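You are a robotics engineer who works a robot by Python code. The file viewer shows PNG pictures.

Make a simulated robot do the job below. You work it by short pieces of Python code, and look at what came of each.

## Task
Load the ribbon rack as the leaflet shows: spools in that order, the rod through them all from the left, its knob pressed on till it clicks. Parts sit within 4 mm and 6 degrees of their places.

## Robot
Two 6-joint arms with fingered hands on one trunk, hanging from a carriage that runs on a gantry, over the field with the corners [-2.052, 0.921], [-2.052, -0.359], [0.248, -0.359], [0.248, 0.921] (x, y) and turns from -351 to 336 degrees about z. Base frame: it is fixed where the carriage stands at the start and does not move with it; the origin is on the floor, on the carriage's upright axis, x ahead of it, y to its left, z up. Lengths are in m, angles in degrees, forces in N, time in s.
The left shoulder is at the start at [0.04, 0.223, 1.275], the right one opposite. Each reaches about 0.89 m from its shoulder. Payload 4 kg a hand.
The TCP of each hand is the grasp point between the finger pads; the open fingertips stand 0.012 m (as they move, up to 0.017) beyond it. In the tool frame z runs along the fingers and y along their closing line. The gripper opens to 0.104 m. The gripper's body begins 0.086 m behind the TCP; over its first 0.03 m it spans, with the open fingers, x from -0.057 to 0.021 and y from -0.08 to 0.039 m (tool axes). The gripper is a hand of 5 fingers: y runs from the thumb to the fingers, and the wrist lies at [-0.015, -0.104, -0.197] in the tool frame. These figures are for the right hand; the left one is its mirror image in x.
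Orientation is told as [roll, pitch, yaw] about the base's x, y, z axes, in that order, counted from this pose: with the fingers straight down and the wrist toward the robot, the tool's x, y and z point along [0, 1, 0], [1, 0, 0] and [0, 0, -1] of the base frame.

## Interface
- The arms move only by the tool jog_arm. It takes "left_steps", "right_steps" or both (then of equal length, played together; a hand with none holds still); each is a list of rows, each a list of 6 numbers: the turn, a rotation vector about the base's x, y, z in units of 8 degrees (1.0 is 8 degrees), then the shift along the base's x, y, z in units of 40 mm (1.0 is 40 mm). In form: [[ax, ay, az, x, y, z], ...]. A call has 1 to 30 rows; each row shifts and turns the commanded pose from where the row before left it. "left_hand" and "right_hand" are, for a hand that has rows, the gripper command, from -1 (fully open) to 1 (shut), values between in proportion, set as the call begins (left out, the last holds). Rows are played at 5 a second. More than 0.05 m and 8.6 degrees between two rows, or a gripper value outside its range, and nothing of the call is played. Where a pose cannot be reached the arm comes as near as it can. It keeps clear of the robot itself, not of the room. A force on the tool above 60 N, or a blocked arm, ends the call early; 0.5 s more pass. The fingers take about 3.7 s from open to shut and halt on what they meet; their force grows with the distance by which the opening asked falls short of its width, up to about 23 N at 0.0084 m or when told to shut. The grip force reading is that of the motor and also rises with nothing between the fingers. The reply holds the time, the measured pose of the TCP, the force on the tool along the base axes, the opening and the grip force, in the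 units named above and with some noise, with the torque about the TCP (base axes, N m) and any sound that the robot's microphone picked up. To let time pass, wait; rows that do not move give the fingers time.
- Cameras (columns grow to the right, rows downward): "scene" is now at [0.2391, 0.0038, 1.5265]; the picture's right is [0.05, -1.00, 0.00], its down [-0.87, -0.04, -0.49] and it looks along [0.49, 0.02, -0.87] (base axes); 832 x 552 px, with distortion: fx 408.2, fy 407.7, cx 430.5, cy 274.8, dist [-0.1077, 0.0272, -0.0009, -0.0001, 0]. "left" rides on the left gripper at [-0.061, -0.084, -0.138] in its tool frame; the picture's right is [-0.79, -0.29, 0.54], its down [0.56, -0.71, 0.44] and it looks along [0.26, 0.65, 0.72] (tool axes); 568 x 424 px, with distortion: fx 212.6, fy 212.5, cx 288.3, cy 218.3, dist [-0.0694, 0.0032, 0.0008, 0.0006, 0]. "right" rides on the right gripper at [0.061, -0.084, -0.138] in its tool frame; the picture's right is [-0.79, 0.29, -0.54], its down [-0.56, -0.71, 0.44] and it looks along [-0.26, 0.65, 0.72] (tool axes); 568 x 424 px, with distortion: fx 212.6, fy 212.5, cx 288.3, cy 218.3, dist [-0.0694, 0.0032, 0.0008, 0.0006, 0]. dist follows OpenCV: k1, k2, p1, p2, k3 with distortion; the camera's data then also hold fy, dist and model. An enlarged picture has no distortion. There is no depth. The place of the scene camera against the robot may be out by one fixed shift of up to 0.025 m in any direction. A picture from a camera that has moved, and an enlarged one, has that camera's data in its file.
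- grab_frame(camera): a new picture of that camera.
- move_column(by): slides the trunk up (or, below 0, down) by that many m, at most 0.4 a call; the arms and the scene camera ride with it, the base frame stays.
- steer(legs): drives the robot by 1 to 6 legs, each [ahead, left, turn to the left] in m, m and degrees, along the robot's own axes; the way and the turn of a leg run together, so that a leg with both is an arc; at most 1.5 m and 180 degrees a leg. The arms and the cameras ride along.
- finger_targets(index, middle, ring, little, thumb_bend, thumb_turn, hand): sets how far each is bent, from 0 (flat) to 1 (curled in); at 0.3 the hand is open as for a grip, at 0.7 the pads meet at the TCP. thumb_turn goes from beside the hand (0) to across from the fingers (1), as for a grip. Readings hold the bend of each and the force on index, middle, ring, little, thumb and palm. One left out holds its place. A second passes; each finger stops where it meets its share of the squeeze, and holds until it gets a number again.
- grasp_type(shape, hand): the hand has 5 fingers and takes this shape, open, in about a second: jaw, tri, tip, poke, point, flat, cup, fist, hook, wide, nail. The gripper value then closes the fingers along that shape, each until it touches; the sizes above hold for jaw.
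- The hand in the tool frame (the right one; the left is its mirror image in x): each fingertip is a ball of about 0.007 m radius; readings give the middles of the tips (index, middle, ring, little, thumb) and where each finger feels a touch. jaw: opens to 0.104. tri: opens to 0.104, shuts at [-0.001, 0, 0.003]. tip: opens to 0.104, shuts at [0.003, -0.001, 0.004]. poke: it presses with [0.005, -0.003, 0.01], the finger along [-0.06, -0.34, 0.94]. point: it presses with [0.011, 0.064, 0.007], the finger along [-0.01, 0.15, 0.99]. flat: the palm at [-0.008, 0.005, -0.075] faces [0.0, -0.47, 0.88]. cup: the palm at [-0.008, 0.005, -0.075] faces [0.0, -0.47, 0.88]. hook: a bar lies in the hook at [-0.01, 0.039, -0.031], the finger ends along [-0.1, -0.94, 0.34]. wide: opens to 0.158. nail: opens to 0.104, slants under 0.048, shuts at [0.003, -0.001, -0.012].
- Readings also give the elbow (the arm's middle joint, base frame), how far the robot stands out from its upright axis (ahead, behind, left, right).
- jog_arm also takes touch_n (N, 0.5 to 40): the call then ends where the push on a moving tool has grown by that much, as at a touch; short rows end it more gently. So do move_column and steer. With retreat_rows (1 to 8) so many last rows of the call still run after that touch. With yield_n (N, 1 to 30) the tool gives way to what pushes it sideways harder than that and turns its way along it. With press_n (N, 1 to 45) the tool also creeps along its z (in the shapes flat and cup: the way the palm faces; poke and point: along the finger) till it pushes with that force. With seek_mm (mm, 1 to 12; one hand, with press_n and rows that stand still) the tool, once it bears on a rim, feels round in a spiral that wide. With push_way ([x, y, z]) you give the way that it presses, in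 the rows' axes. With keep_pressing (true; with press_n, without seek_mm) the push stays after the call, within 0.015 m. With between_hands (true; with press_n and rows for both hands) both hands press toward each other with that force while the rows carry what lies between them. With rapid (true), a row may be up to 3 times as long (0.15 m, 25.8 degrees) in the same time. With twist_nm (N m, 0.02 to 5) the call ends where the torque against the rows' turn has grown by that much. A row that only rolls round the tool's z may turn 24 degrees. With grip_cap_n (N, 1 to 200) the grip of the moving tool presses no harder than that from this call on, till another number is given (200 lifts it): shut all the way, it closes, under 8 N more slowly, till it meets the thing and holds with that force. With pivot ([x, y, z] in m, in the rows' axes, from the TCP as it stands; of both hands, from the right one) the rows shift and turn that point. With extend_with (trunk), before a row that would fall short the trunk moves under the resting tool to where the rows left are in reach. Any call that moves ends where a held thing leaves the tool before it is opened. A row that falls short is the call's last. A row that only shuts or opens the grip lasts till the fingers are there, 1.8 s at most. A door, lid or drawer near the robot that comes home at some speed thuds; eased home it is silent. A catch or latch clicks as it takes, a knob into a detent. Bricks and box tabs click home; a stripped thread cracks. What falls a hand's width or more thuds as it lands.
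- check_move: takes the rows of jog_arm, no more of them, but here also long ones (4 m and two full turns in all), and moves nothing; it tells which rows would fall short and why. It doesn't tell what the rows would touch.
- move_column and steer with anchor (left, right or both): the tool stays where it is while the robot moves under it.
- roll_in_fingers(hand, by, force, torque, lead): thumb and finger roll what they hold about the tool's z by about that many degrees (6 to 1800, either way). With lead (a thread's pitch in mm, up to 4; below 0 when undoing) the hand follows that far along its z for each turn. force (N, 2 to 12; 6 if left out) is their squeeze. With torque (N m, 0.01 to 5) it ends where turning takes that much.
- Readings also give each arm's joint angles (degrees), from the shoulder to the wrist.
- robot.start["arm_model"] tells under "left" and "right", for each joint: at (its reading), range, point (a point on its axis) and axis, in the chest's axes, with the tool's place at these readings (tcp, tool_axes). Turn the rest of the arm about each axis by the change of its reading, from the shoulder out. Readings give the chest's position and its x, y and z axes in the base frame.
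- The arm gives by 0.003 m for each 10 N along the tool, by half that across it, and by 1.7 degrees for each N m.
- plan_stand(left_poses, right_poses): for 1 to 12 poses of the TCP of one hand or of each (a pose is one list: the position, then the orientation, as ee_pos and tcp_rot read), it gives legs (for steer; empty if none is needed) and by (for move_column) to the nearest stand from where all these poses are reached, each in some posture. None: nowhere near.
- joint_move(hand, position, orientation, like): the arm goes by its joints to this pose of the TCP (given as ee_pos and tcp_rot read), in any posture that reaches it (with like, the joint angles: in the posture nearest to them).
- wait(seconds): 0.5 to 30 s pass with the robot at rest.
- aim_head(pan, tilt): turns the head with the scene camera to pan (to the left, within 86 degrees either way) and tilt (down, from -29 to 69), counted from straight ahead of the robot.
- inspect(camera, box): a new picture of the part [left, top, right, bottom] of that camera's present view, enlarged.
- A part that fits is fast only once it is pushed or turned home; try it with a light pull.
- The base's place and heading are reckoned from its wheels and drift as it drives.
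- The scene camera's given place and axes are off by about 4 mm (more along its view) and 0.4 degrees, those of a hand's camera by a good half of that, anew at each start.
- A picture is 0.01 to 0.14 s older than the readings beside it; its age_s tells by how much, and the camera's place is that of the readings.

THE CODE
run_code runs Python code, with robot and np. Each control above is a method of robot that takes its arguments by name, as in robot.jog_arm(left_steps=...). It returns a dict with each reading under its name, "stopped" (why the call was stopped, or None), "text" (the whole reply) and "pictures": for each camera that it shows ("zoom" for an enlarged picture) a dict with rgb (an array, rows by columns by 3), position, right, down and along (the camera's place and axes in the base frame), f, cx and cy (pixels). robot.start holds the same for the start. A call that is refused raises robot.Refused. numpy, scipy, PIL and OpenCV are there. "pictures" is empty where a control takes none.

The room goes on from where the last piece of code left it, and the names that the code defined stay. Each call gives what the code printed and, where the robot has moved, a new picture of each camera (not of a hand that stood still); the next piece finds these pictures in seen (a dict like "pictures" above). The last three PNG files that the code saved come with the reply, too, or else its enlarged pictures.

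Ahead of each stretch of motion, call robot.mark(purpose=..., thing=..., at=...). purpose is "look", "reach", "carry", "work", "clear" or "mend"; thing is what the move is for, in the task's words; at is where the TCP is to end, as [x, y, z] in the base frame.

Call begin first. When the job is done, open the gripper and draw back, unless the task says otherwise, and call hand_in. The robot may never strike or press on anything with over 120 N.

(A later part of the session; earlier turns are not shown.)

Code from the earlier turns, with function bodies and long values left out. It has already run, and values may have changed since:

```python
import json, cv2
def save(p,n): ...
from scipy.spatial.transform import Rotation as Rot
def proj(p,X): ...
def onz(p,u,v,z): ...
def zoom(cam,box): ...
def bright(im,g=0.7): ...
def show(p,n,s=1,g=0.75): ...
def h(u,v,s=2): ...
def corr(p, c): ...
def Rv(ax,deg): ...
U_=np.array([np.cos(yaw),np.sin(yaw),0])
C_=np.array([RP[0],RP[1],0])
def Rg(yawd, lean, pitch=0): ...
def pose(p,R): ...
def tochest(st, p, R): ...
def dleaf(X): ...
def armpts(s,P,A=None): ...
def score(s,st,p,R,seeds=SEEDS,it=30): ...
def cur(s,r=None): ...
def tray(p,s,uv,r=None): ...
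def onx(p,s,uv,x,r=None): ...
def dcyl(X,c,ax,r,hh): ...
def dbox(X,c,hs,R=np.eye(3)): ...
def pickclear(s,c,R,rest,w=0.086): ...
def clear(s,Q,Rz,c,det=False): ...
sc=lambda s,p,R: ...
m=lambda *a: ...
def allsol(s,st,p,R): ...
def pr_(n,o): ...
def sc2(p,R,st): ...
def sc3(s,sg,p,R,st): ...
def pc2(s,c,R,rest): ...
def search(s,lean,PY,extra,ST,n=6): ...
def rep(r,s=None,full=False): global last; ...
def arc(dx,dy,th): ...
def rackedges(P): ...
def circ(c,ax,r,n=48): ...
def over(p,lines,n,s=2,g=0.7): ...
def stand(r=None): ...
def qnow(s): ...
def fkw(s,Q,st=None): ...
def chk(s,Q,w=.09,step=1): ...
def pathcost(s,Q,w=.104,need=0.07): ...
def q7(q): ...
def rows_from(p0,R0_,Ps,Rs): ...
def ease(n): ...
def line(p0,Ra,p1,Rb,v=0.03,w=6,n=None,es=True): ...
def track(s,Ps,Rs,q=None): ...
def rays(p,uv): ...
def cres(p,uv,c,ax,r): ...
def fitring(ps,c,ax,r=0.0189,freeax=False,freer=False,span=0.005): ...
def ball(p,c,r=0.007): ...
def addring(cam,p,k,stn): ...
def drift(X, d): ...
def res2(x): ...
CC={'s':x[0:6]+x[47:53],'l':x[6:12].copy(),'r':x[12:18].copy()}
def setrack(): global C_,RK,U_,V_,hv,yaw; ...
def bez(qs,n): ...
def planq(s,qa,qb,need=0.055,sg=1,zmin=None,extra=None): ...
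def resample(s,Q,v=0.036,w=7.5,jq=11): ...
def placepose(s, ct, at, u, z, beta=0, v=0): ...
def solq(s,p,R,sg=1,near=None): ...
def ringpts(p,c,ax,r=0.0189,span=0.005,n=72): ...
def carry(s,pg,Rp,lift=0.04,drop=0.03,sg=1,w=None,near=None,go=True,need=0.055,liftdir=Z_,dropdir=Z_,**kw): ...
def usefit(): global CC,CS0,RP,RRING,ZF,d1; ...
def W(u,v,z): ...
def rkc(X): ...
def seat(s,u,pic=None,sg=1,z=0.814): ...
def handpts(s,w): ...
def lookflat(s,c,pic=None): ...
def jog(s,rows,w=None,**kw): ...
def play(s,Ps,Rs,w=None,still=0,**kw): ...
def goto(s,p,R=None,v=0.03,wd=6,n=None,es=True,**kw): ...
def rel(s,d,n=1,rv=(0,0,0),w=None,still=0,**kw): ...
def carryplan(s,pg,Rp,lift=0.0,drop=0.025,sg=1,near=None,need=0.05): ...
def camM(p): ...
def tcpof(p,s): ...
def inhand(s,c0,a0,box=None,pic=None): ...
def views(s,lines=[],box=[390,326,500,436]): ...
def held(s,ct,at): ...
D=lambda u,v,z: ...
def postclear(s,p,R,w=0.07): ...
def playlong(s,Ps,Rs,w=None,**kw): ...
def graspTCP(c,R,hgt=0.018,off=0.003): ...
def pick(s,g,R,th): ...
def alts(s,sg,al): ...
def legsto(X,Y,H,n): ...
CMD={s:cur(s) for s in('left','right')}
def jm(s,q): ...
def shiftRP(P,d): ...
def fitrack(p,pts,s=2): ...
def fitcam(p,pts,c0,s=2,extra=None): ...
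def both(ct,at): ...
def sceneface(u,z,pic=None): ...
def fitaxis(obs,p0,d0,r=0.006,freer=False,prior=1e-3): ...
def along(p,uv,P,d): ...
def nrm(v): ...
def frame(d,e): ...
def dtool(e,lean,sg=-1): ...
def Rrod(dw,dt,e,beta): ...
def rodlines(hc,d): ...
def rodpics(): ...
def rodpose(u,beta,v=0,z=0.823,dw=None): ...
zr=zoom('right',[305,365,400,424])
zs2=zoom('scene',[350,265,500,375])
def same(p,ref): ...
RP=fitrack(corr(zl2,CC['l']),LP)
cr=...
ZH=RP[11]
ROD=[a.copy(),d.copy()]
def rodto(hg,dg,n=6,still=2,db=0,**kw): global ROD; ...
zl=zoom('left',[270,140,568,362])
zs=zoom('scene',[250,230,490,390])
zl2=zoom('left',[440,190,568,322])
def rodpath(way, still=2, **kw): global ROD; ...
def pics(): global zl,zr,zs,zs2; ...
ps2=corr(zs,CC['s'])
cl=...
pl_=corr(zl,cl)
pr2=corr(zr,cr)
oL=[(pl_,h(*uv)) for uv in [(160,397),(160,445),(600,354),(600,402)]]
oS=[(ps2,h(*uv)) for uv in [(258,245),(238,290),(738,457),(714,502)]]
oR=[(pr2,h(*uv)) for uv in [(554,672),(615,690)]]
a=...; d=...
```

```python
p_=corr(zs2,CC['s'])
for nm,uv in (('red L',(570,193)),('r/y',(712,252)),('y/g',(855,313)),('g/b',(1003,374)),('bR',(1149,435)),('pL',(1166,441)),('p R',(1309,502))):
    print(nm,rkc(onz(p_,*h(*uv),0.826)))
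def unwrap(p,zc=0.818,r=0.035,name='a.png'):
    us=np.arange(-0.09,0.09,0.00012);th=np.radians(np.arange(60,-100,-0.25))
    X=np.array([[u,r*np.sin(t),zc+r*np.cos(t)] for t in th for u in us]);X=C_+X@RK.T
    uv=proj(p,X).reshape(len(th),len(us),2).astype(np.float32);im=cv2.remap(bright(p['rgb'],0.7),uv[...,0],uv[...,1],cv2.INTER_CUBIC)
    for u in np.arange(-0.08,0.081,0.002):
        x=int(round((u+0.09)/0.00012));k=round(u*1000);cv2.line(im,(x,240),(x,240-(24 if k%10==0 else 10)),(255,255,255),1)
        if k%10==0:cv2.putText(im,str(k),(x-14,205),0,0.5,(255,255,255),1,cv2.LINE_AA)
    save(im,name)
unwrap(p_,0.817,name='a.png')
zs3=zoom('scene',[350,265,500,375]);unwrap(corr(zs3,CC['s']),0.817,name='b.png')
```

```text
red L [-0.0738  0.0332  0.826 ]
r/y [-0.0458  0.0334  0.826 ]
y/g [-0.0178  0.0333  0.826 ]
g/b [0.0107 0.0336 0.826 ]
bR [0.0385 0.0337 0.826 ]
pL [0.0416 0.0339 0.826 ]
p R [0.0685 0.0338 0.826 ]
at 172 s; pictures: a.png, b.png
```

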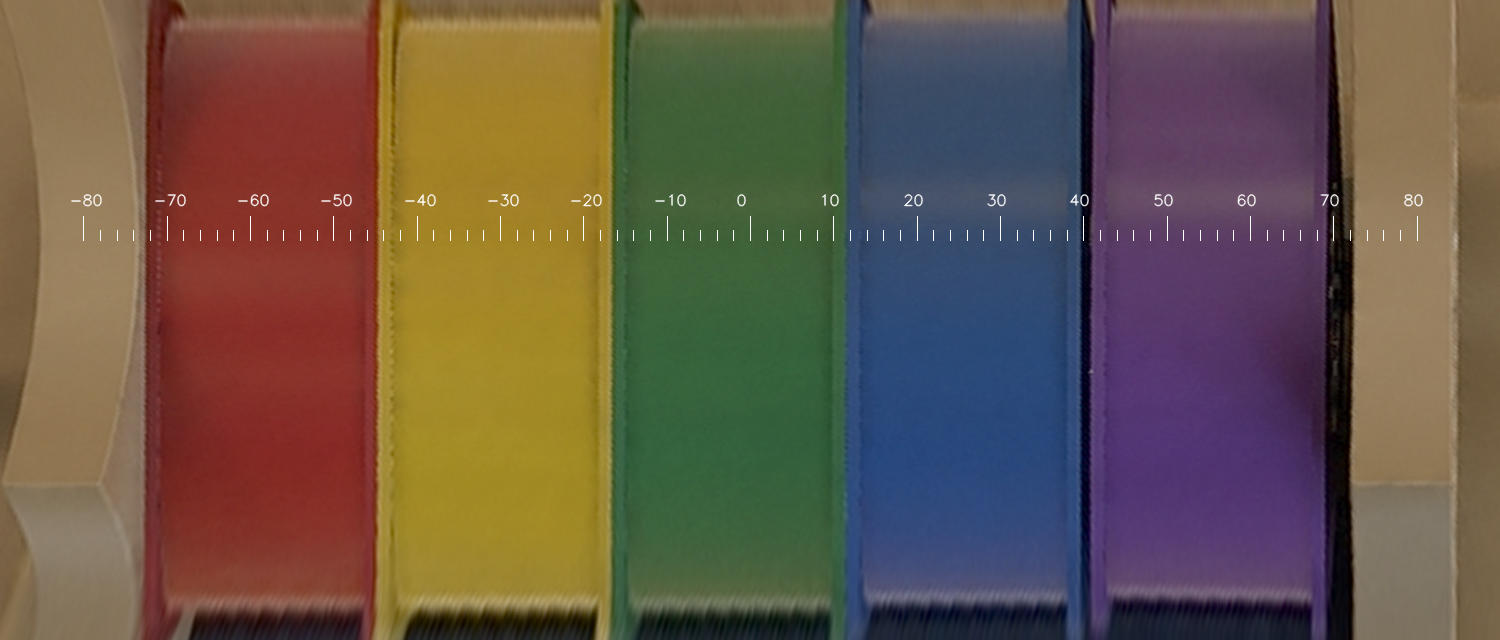

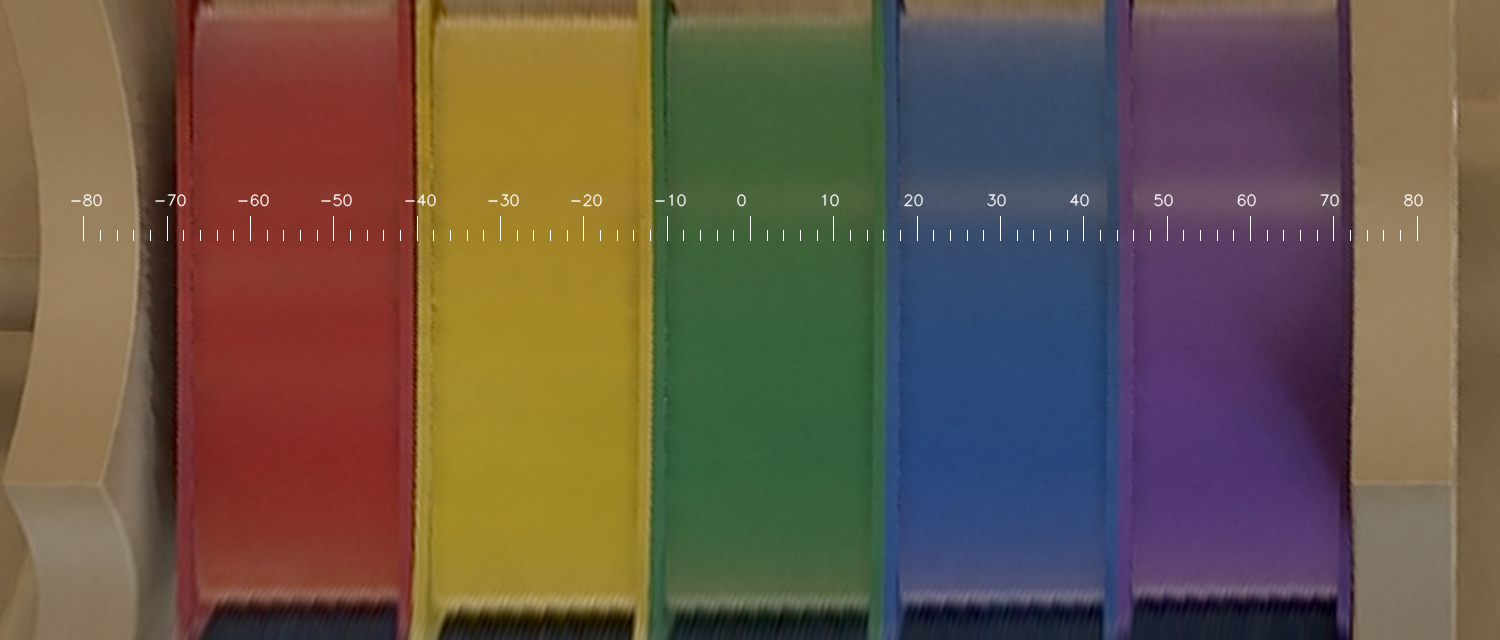

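```python
VO,ZO=-0.001,-0.0007
def wp(u,tilt,n):return (W(u,VO,ZH-0.0005+ZO+tilt*(-0.073-u)),D(1,0,-tilt),n)
rodpath([wp(-0.232,0.024,2),wp(-0.205,0.024,7),wp(-0.150,0.016,13),wp(-0.137,0.002,4)],touch_n=2.5)
pics()
```

```text
t 176.2 stopped stopped in row 20 (left hand): the force on the tool changed by as much as was asked; the commanded pose now lies on the row's line, as far along as the tool got
left ee_pos=[0.3233, 0.1721, 0.8216] tcp_rot=[-36.2, -10.1, 53.9] force=[0.6, -0.8, 0.2] moment=[0.0, -0.01, -0.09] grip_width=0.0173 finger forces=[15.2, 0.1, 0.1, 0.1, 15.3, 0.1] joint angles=[-8.1, 19.4, 0.0, 118.7, 46.9, -56.8, 13.2]
   left_touch: [[-0.0065, 0.0102, 0.0028], -, -, -, [-0.0013, -0.0113, 0.0023]]
   left joints allow a turn about the tool's z of: [120.0, -90.0]
   stopped in row 20 (left hand): the force on the tool changed by as much as was asked; the commanded pose now lies on the row's line, as far along as the tool got
   lag mm [-19.5  22.5   2. ] deg [ 0.9  0.3 -0. ]
   rod [-0.1666  0.0007  0.8249] [ 0.9998 -0.0008 -0.0175] F [ 0.9919 -0.1274  0.2   ]
at 176 s; pictures: scene, left, b.png, a.png, c.png
```

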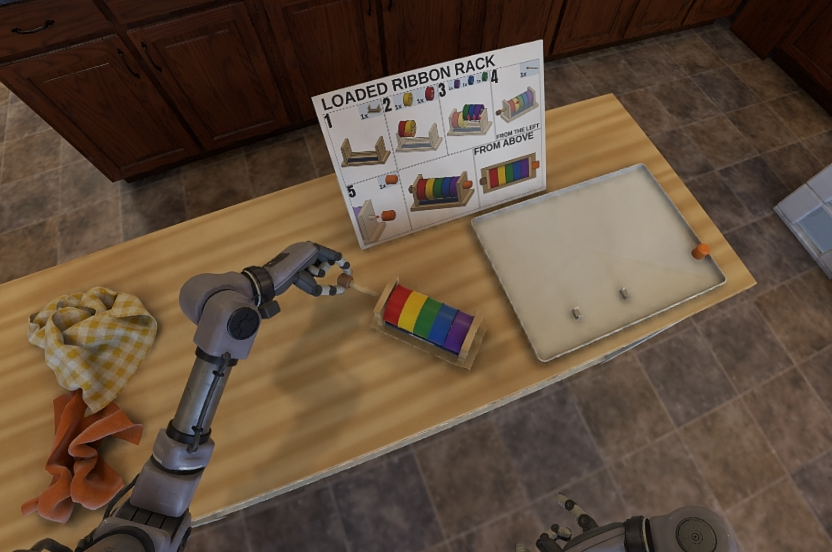

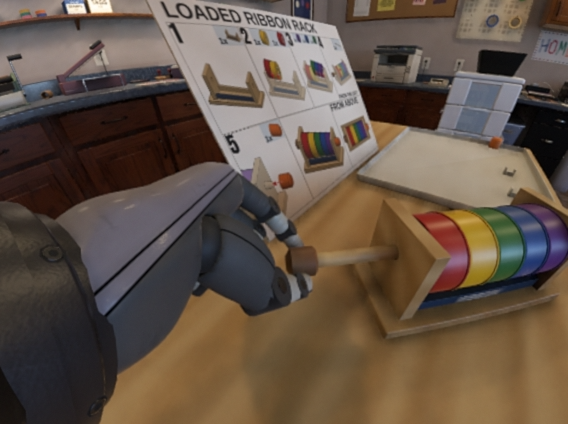

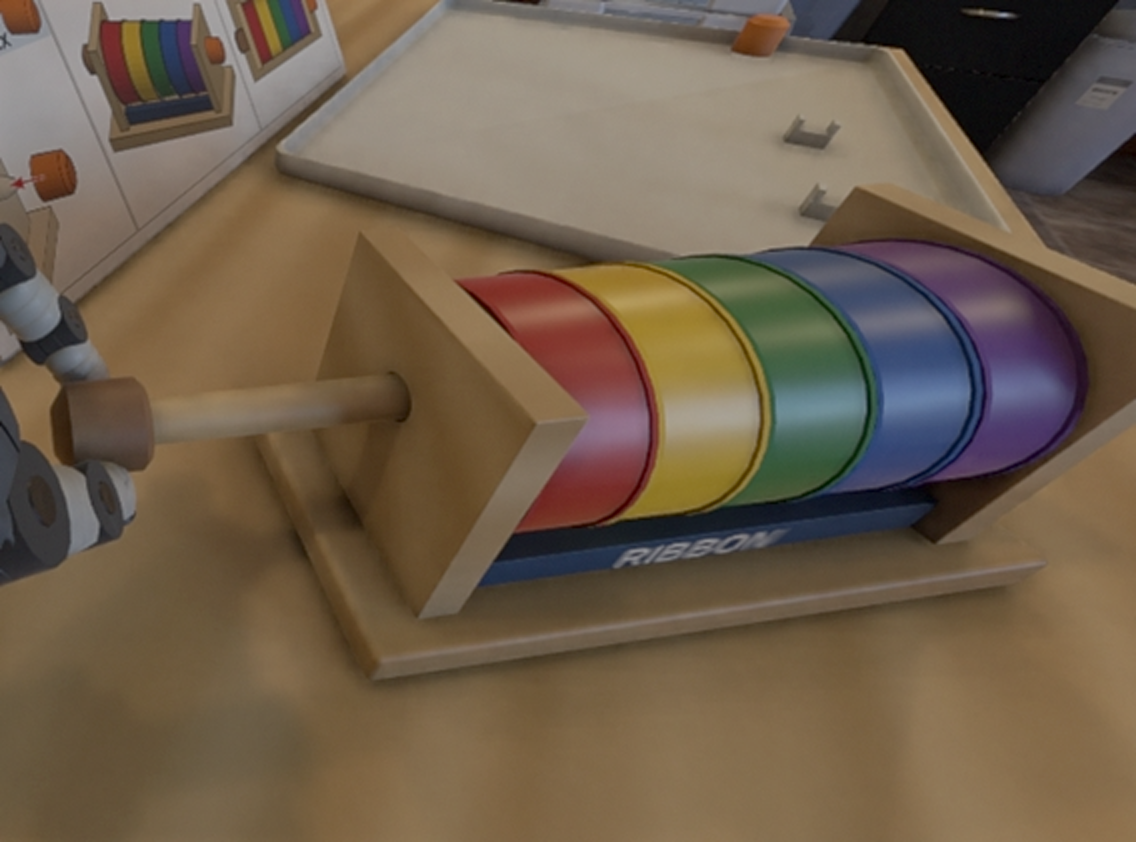

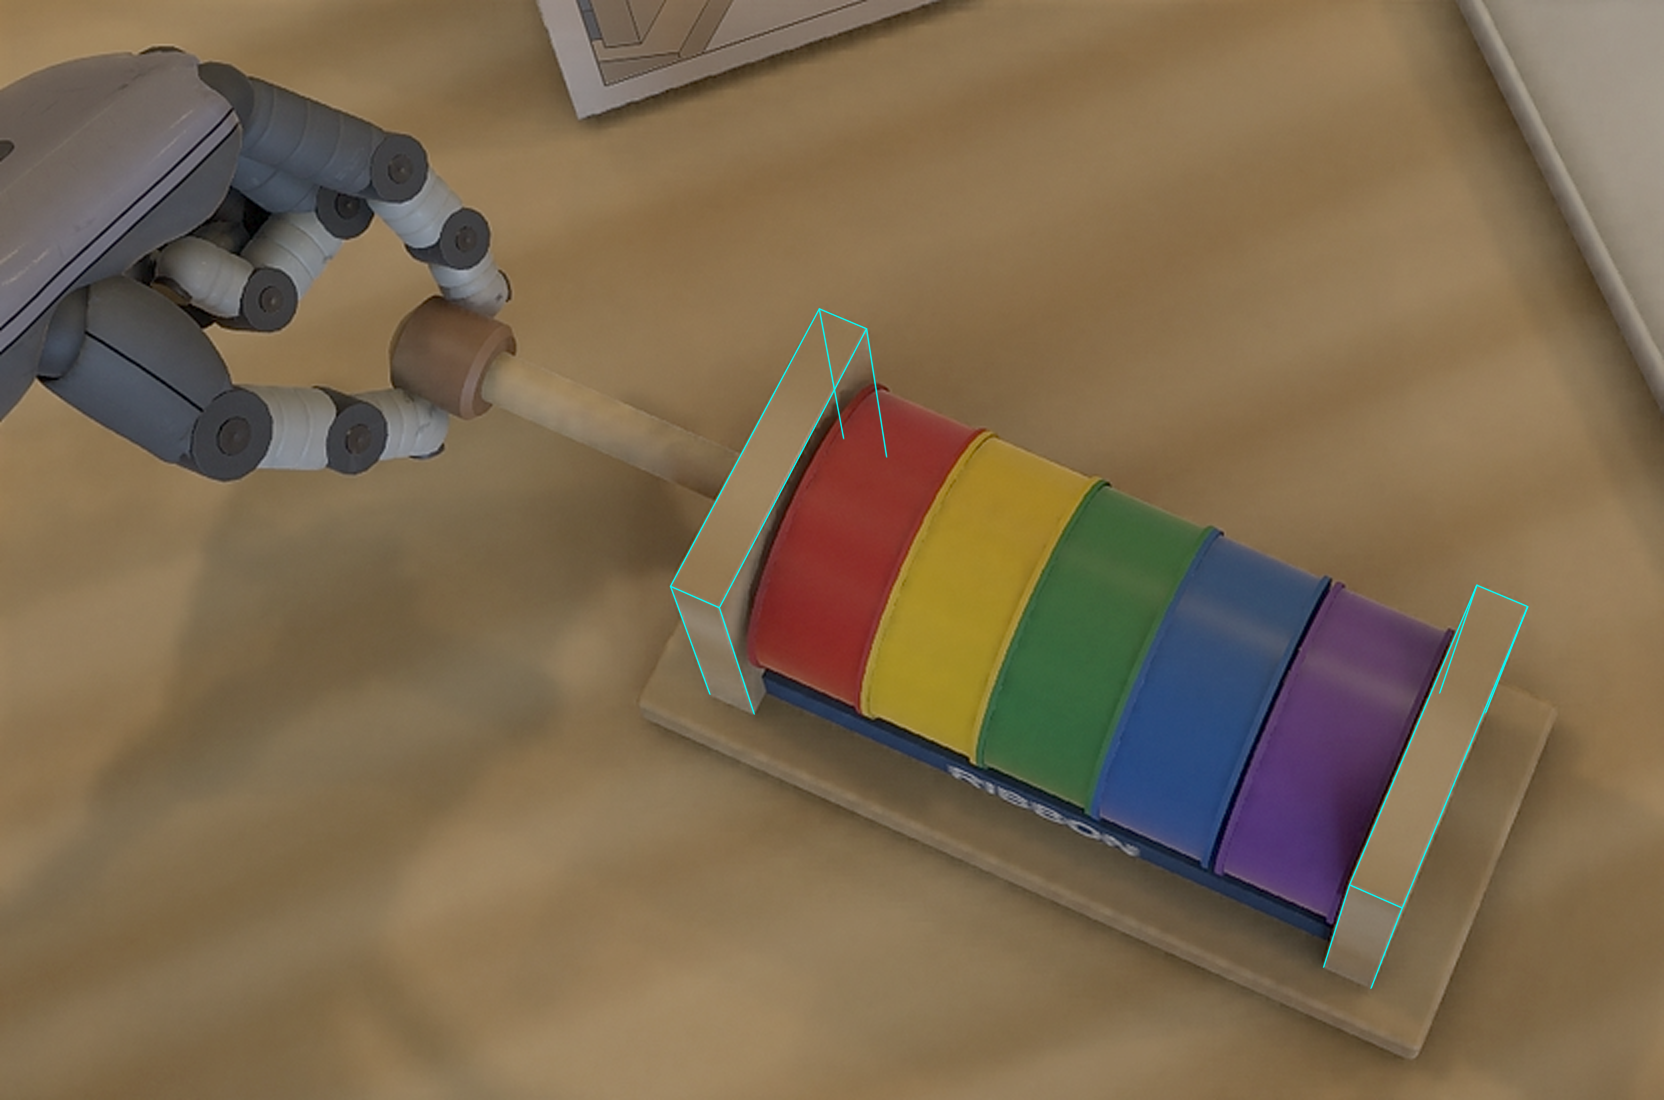

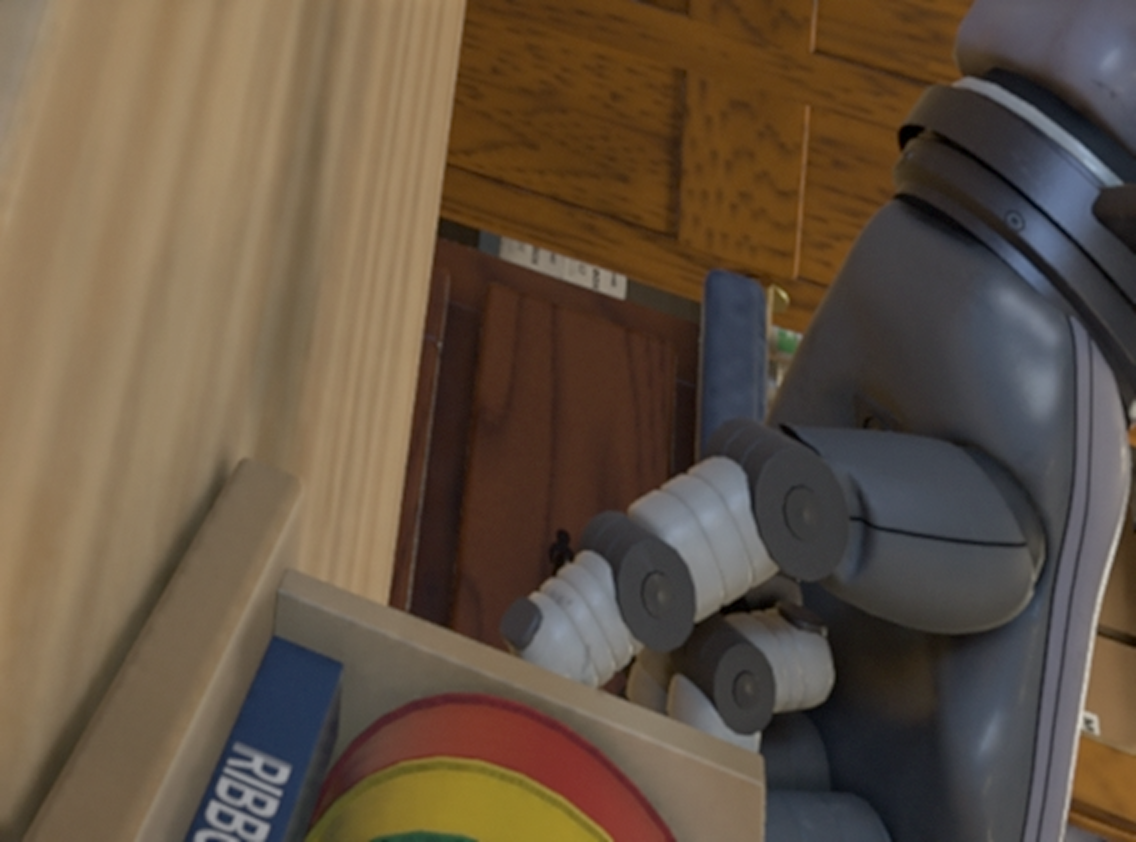

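```python
cl=fitcam(zl,[('-L-t,W,H',(360,231)),('-L,W,H',(401,228)),('-L-t,-W,H',(538,422)),('-L,-W,H',(587,418)),('-L-t,-W,zb',(417,618)),('-L,-W,zb',(458,613)),('-BL,-BW,zb',(380,663)),('-BL,-BW,zb-0.01',(374,681)),('L,W,H',(856,186)),('L+t,W,H',(887,184)),('L,-W,zb',(936,544)),('L+t,-W,zb',(968,540)),('BL,-BW,zb',(1046,563))],CC['l'])
pl_=corr(zl,cl);ps2=corr(zs,CC['s'])
oL=[(pl_,h(*uv)) for uv in [(162,396),(162,444),(370,375),(370,423)]]
oS=[(ps2,h(*uv)) for uv in [(518,357),(497,404),(738,455),(712,499)]]
a,d,r,res_=fitaxis(oL+oS,ROD[0],U_,0.006);print(rkc(a),RK.T@d,rkc(a+0.082*d),res_)
zl2=zoom('left',[405,185,568,310]);p_=corr(zl2,cl)
over(p_,[circ(W(u,0,0.817),U_,0.035) for u in(-0.042,-0.014,0.014,0.042,0.044,0.072)],'b.png')
zs3=zoom('scene',[350,265,500,375]);unwrap(corr(zs3,CC['s']),0.817,name='a.png');show(zl2,'c.png',2)
```

```text
cam [-0.0016 -0.0014 -0.      0.0012  0.0018  0.001 ] res [ 0.3  0.4 -0.5  0.1 -0.6  0.9  2.4 -0.4 -0.2  0.3 -0.2 -0.1  0.5 -0.2 -1.7 -0.7 -0.2  0.5  1.3  0.  -2.   0.2 -0.3 -0.4  3.9 -0.6]
[-0.1666  0.0007  0.825 ] [ 0.9999 -0.0079 -0.0077] [-0.0846  0.0001  0.8243] [ 0.04  0.03  0.19  0.22 -0.11 -0.1  -0.24 -0.27]
at 176 s; pictures: b.png, a.png, c.png
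```

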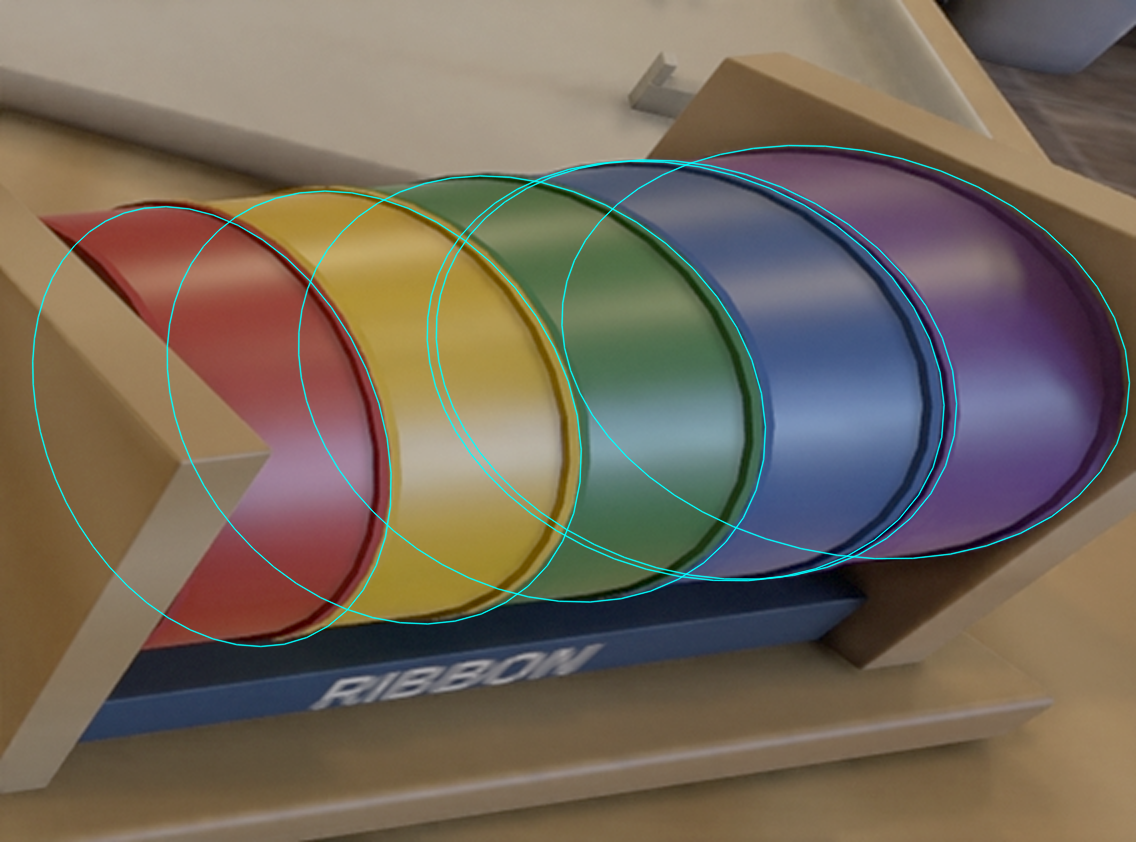

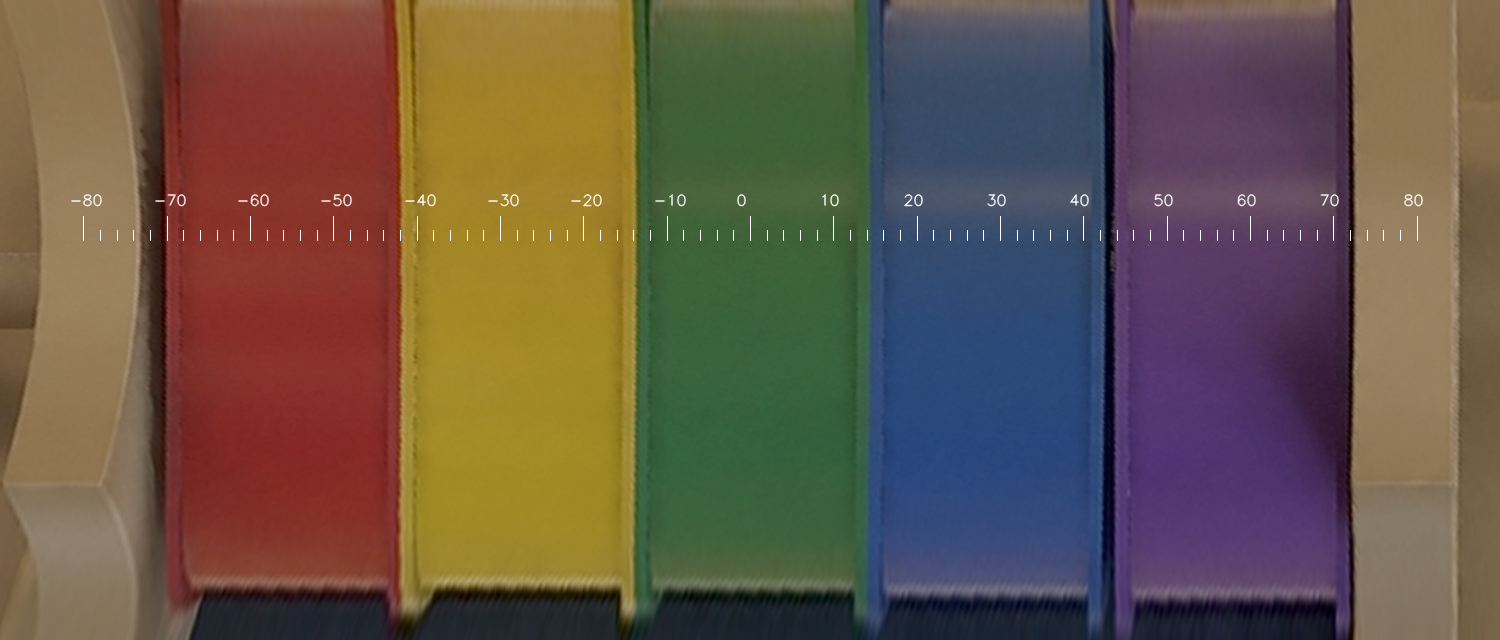

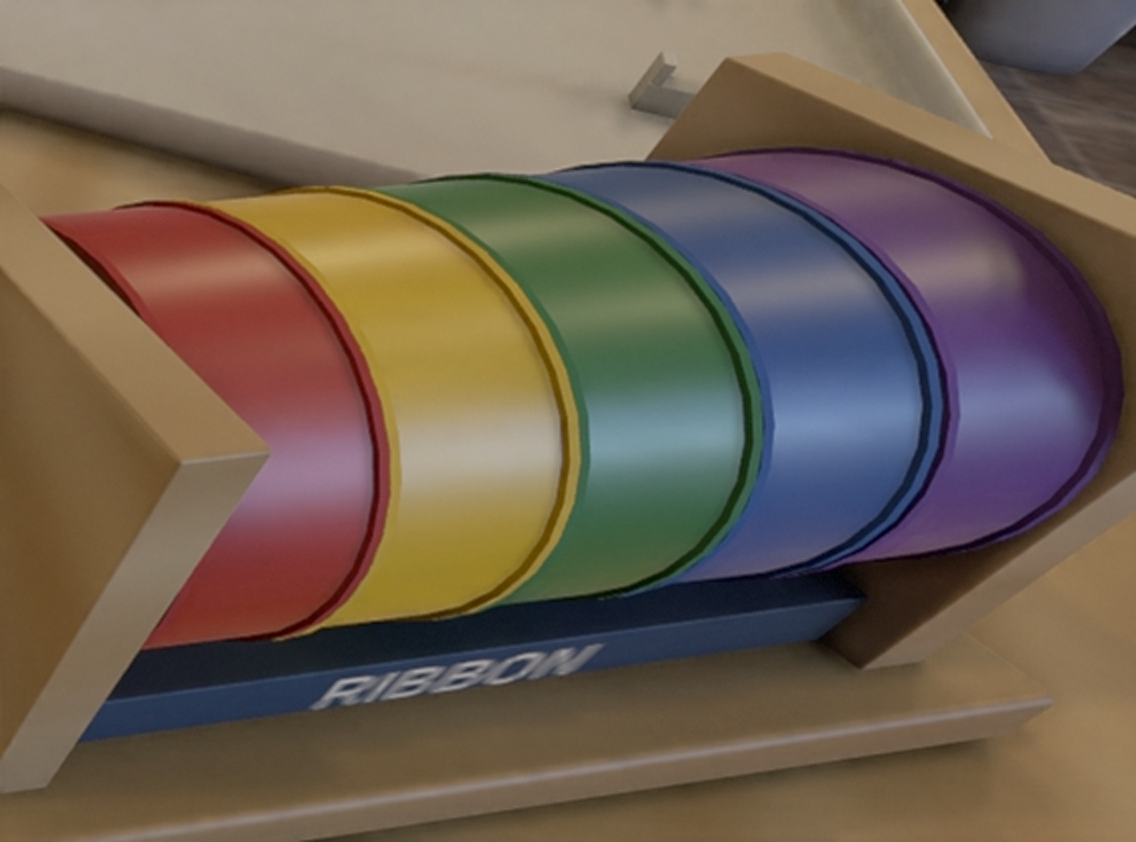

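```python
rodpath([(W(-0.150,0.0004,0.8247),D(1,0,-0.016),4),(W(-0.134,0.0001,0.8237),D(1,0.002,-0.004),5),(W(-0.122,0.0001,0.8237),D(1,0.002,-0.004),6)],touch_n=4.5)
pics()
```

```text
t 179.7 stopped None
left ee_pos=[0.352, 0.1417, 0.8211] tcp_rot=[-36.6, -9.8, 54.1] force=[-2.0, 1.5, 3.0] moment=[0.0, 0.0, 0.03] grip_width=0.0182 finger forces=[16.4, 0.0, 0.0, 0.1, 15.5, 0.1] joint angles=[-8.7, 9.2, 0.0, 121.3, 39.6, -61.7, 11.0]
   left_mean force: [-1.05, 1.78, 2.44]
   left_touch: [[-0.0066, 0.0109, 0.0031], -, -, -, [-0.0012, -0.0115, 0.0017]]
   right_mean force: [0.34, -0.45, -0.37]
   left joints allow a turn about the tool's z of: [120.0, -40.0]
   lag mm [-2.   2.1  0.7] deg [ 0.1  0.4 -0. ]
   rod [-0.122   0.0001  0.8237] [ 1.     0.002 -0.004] F [-2.0082  0.4878  2.44  ]
at 180 s; pictures: scene, left, b.png, a.png, c.png
```

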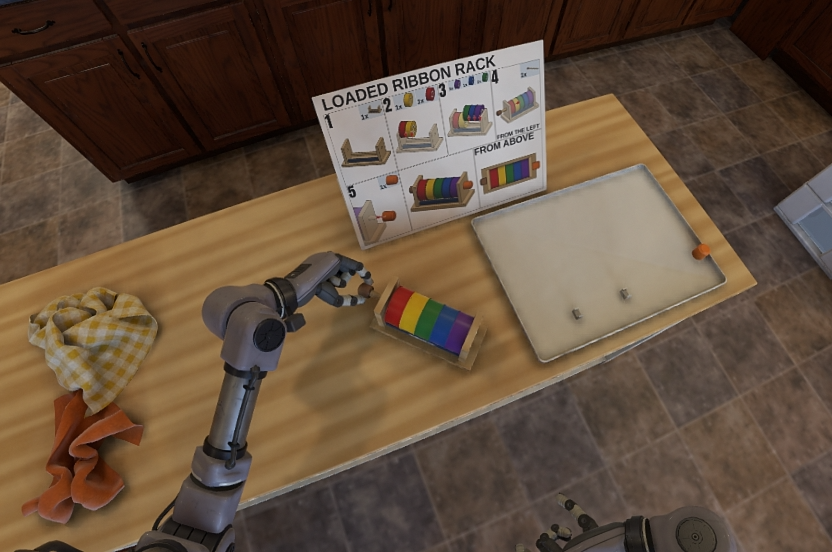

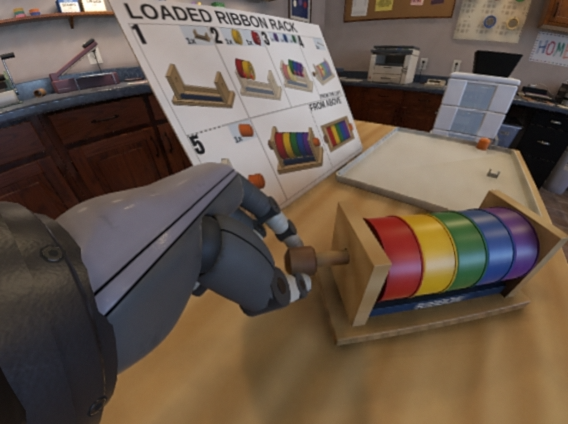

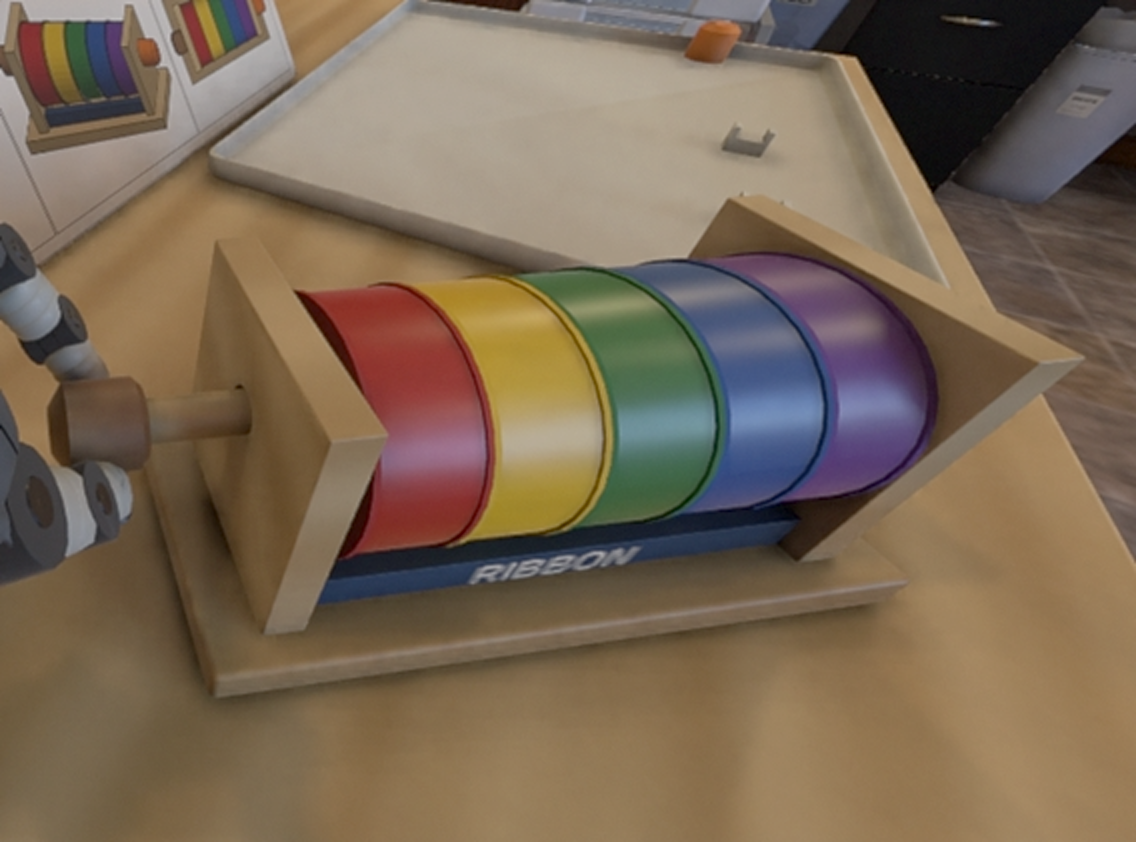

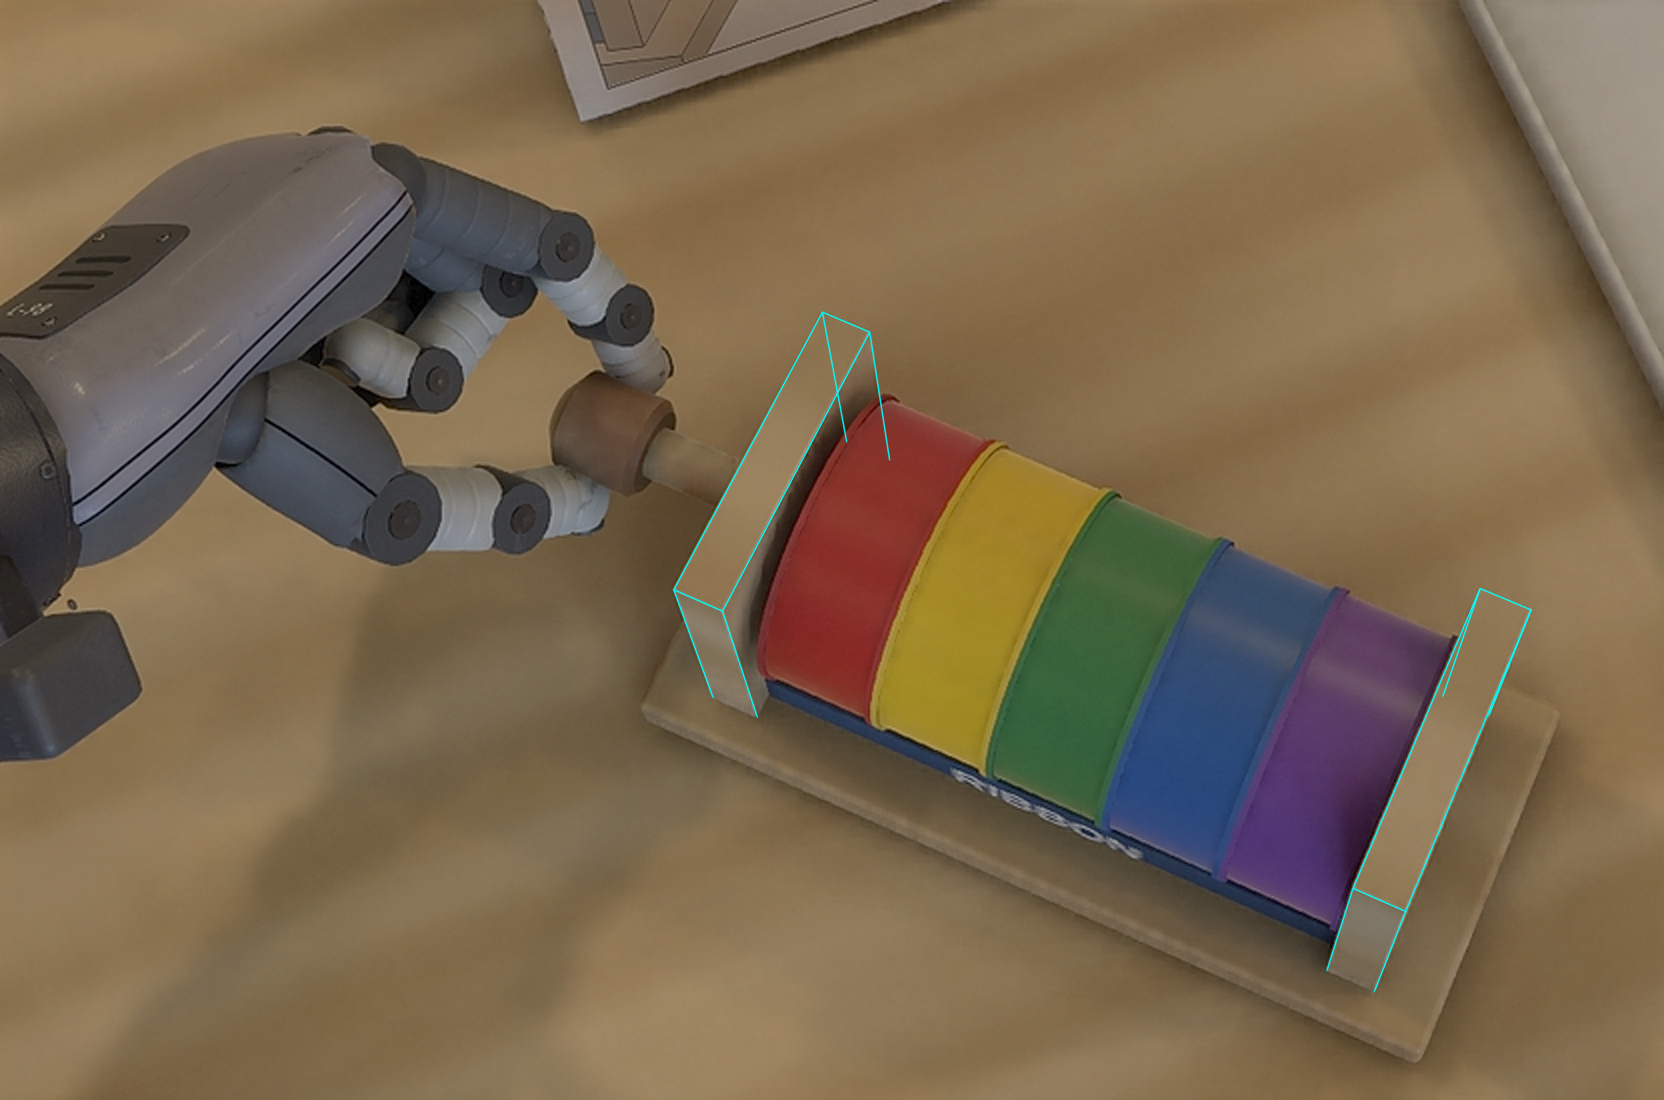

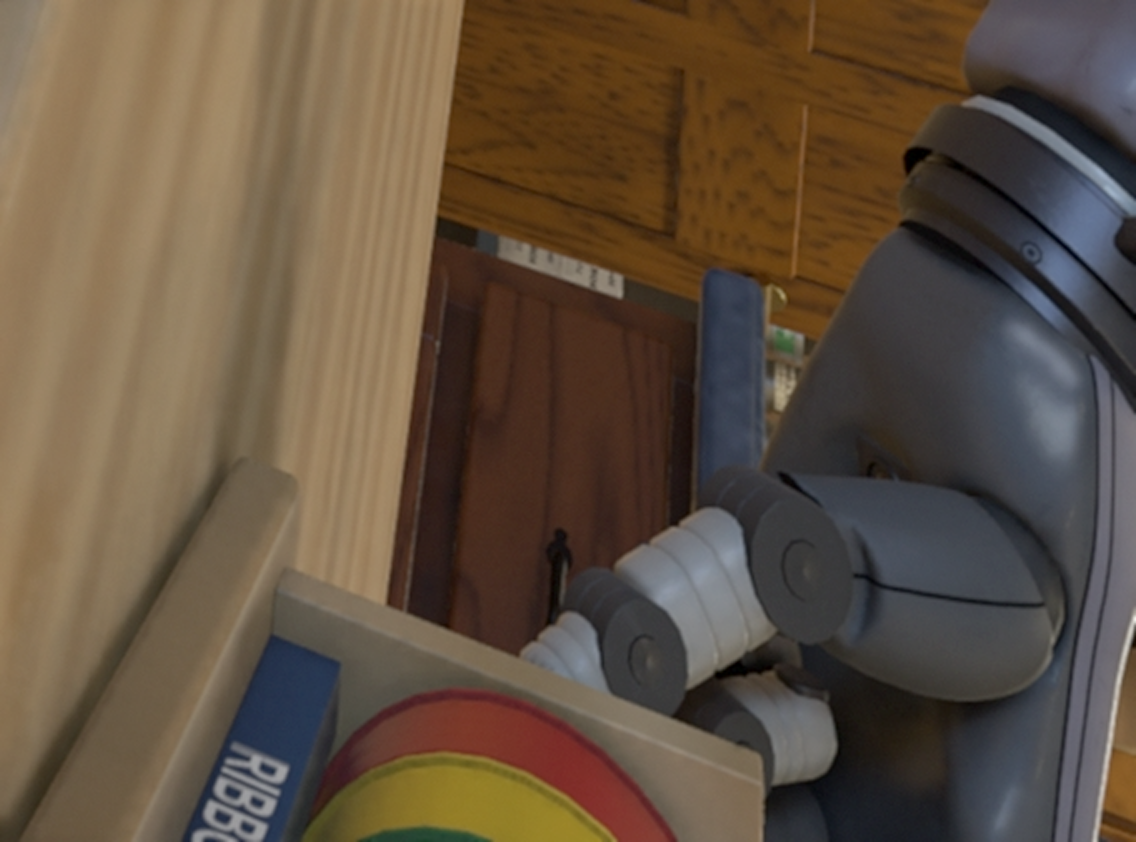

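```python
rodpath([(W(-0.112,0.0,0.8240),D(1,0.002,-0.004),4),(W(-0.098,0.0,0.8241),D(1,0.002,-0.004),5),(W(-0.093,0.0,0.8241),D(1,0.002,-0.004),4)],touch_n=4.5)
pics();zl2=zoom('left',[255,205,365,315]);show(zl2,'c.png',2)
```

```text
t 182.9 stopped None
left ee_pos=[0.3719, 0.121, 0.8192] tcp_rot=[-37.1, -9.9, 54.2] force=[-1.1, 2.1, -1.3] moment=[-0.01, 0.01, 0.01] grip_width=0.0182 finger forces=[15.7, 0.1, 0.1, 0.1, 15.9, 0.0] joint angles=[-9.2, 1.9, 0.0, 122.4, 35.0, -64.4, 8.1]
   left_mean force: [-1.6, 2.15, -0.99]
   left_touch: [[-0.0064, 0.0112, 0.0034], -, -, -, [-0.0021, -0.0119, 0.0018]]
   right_mean force: [0.25, 0.59, -0.17]
   left joints allow a turn about the tool's z of: [120.0, -20.0]
   lag mm [-2.3  2.2 -1.6] deg [-0.1 -0.1 -0. ]
   rod [-0.093   0.      0.8241] [ 1.     0.002 -0.004] F [-2.6569  0.3513 -0.99  ]
at 183 s; pictures: scene, left, b.png, a.png, c.png
```

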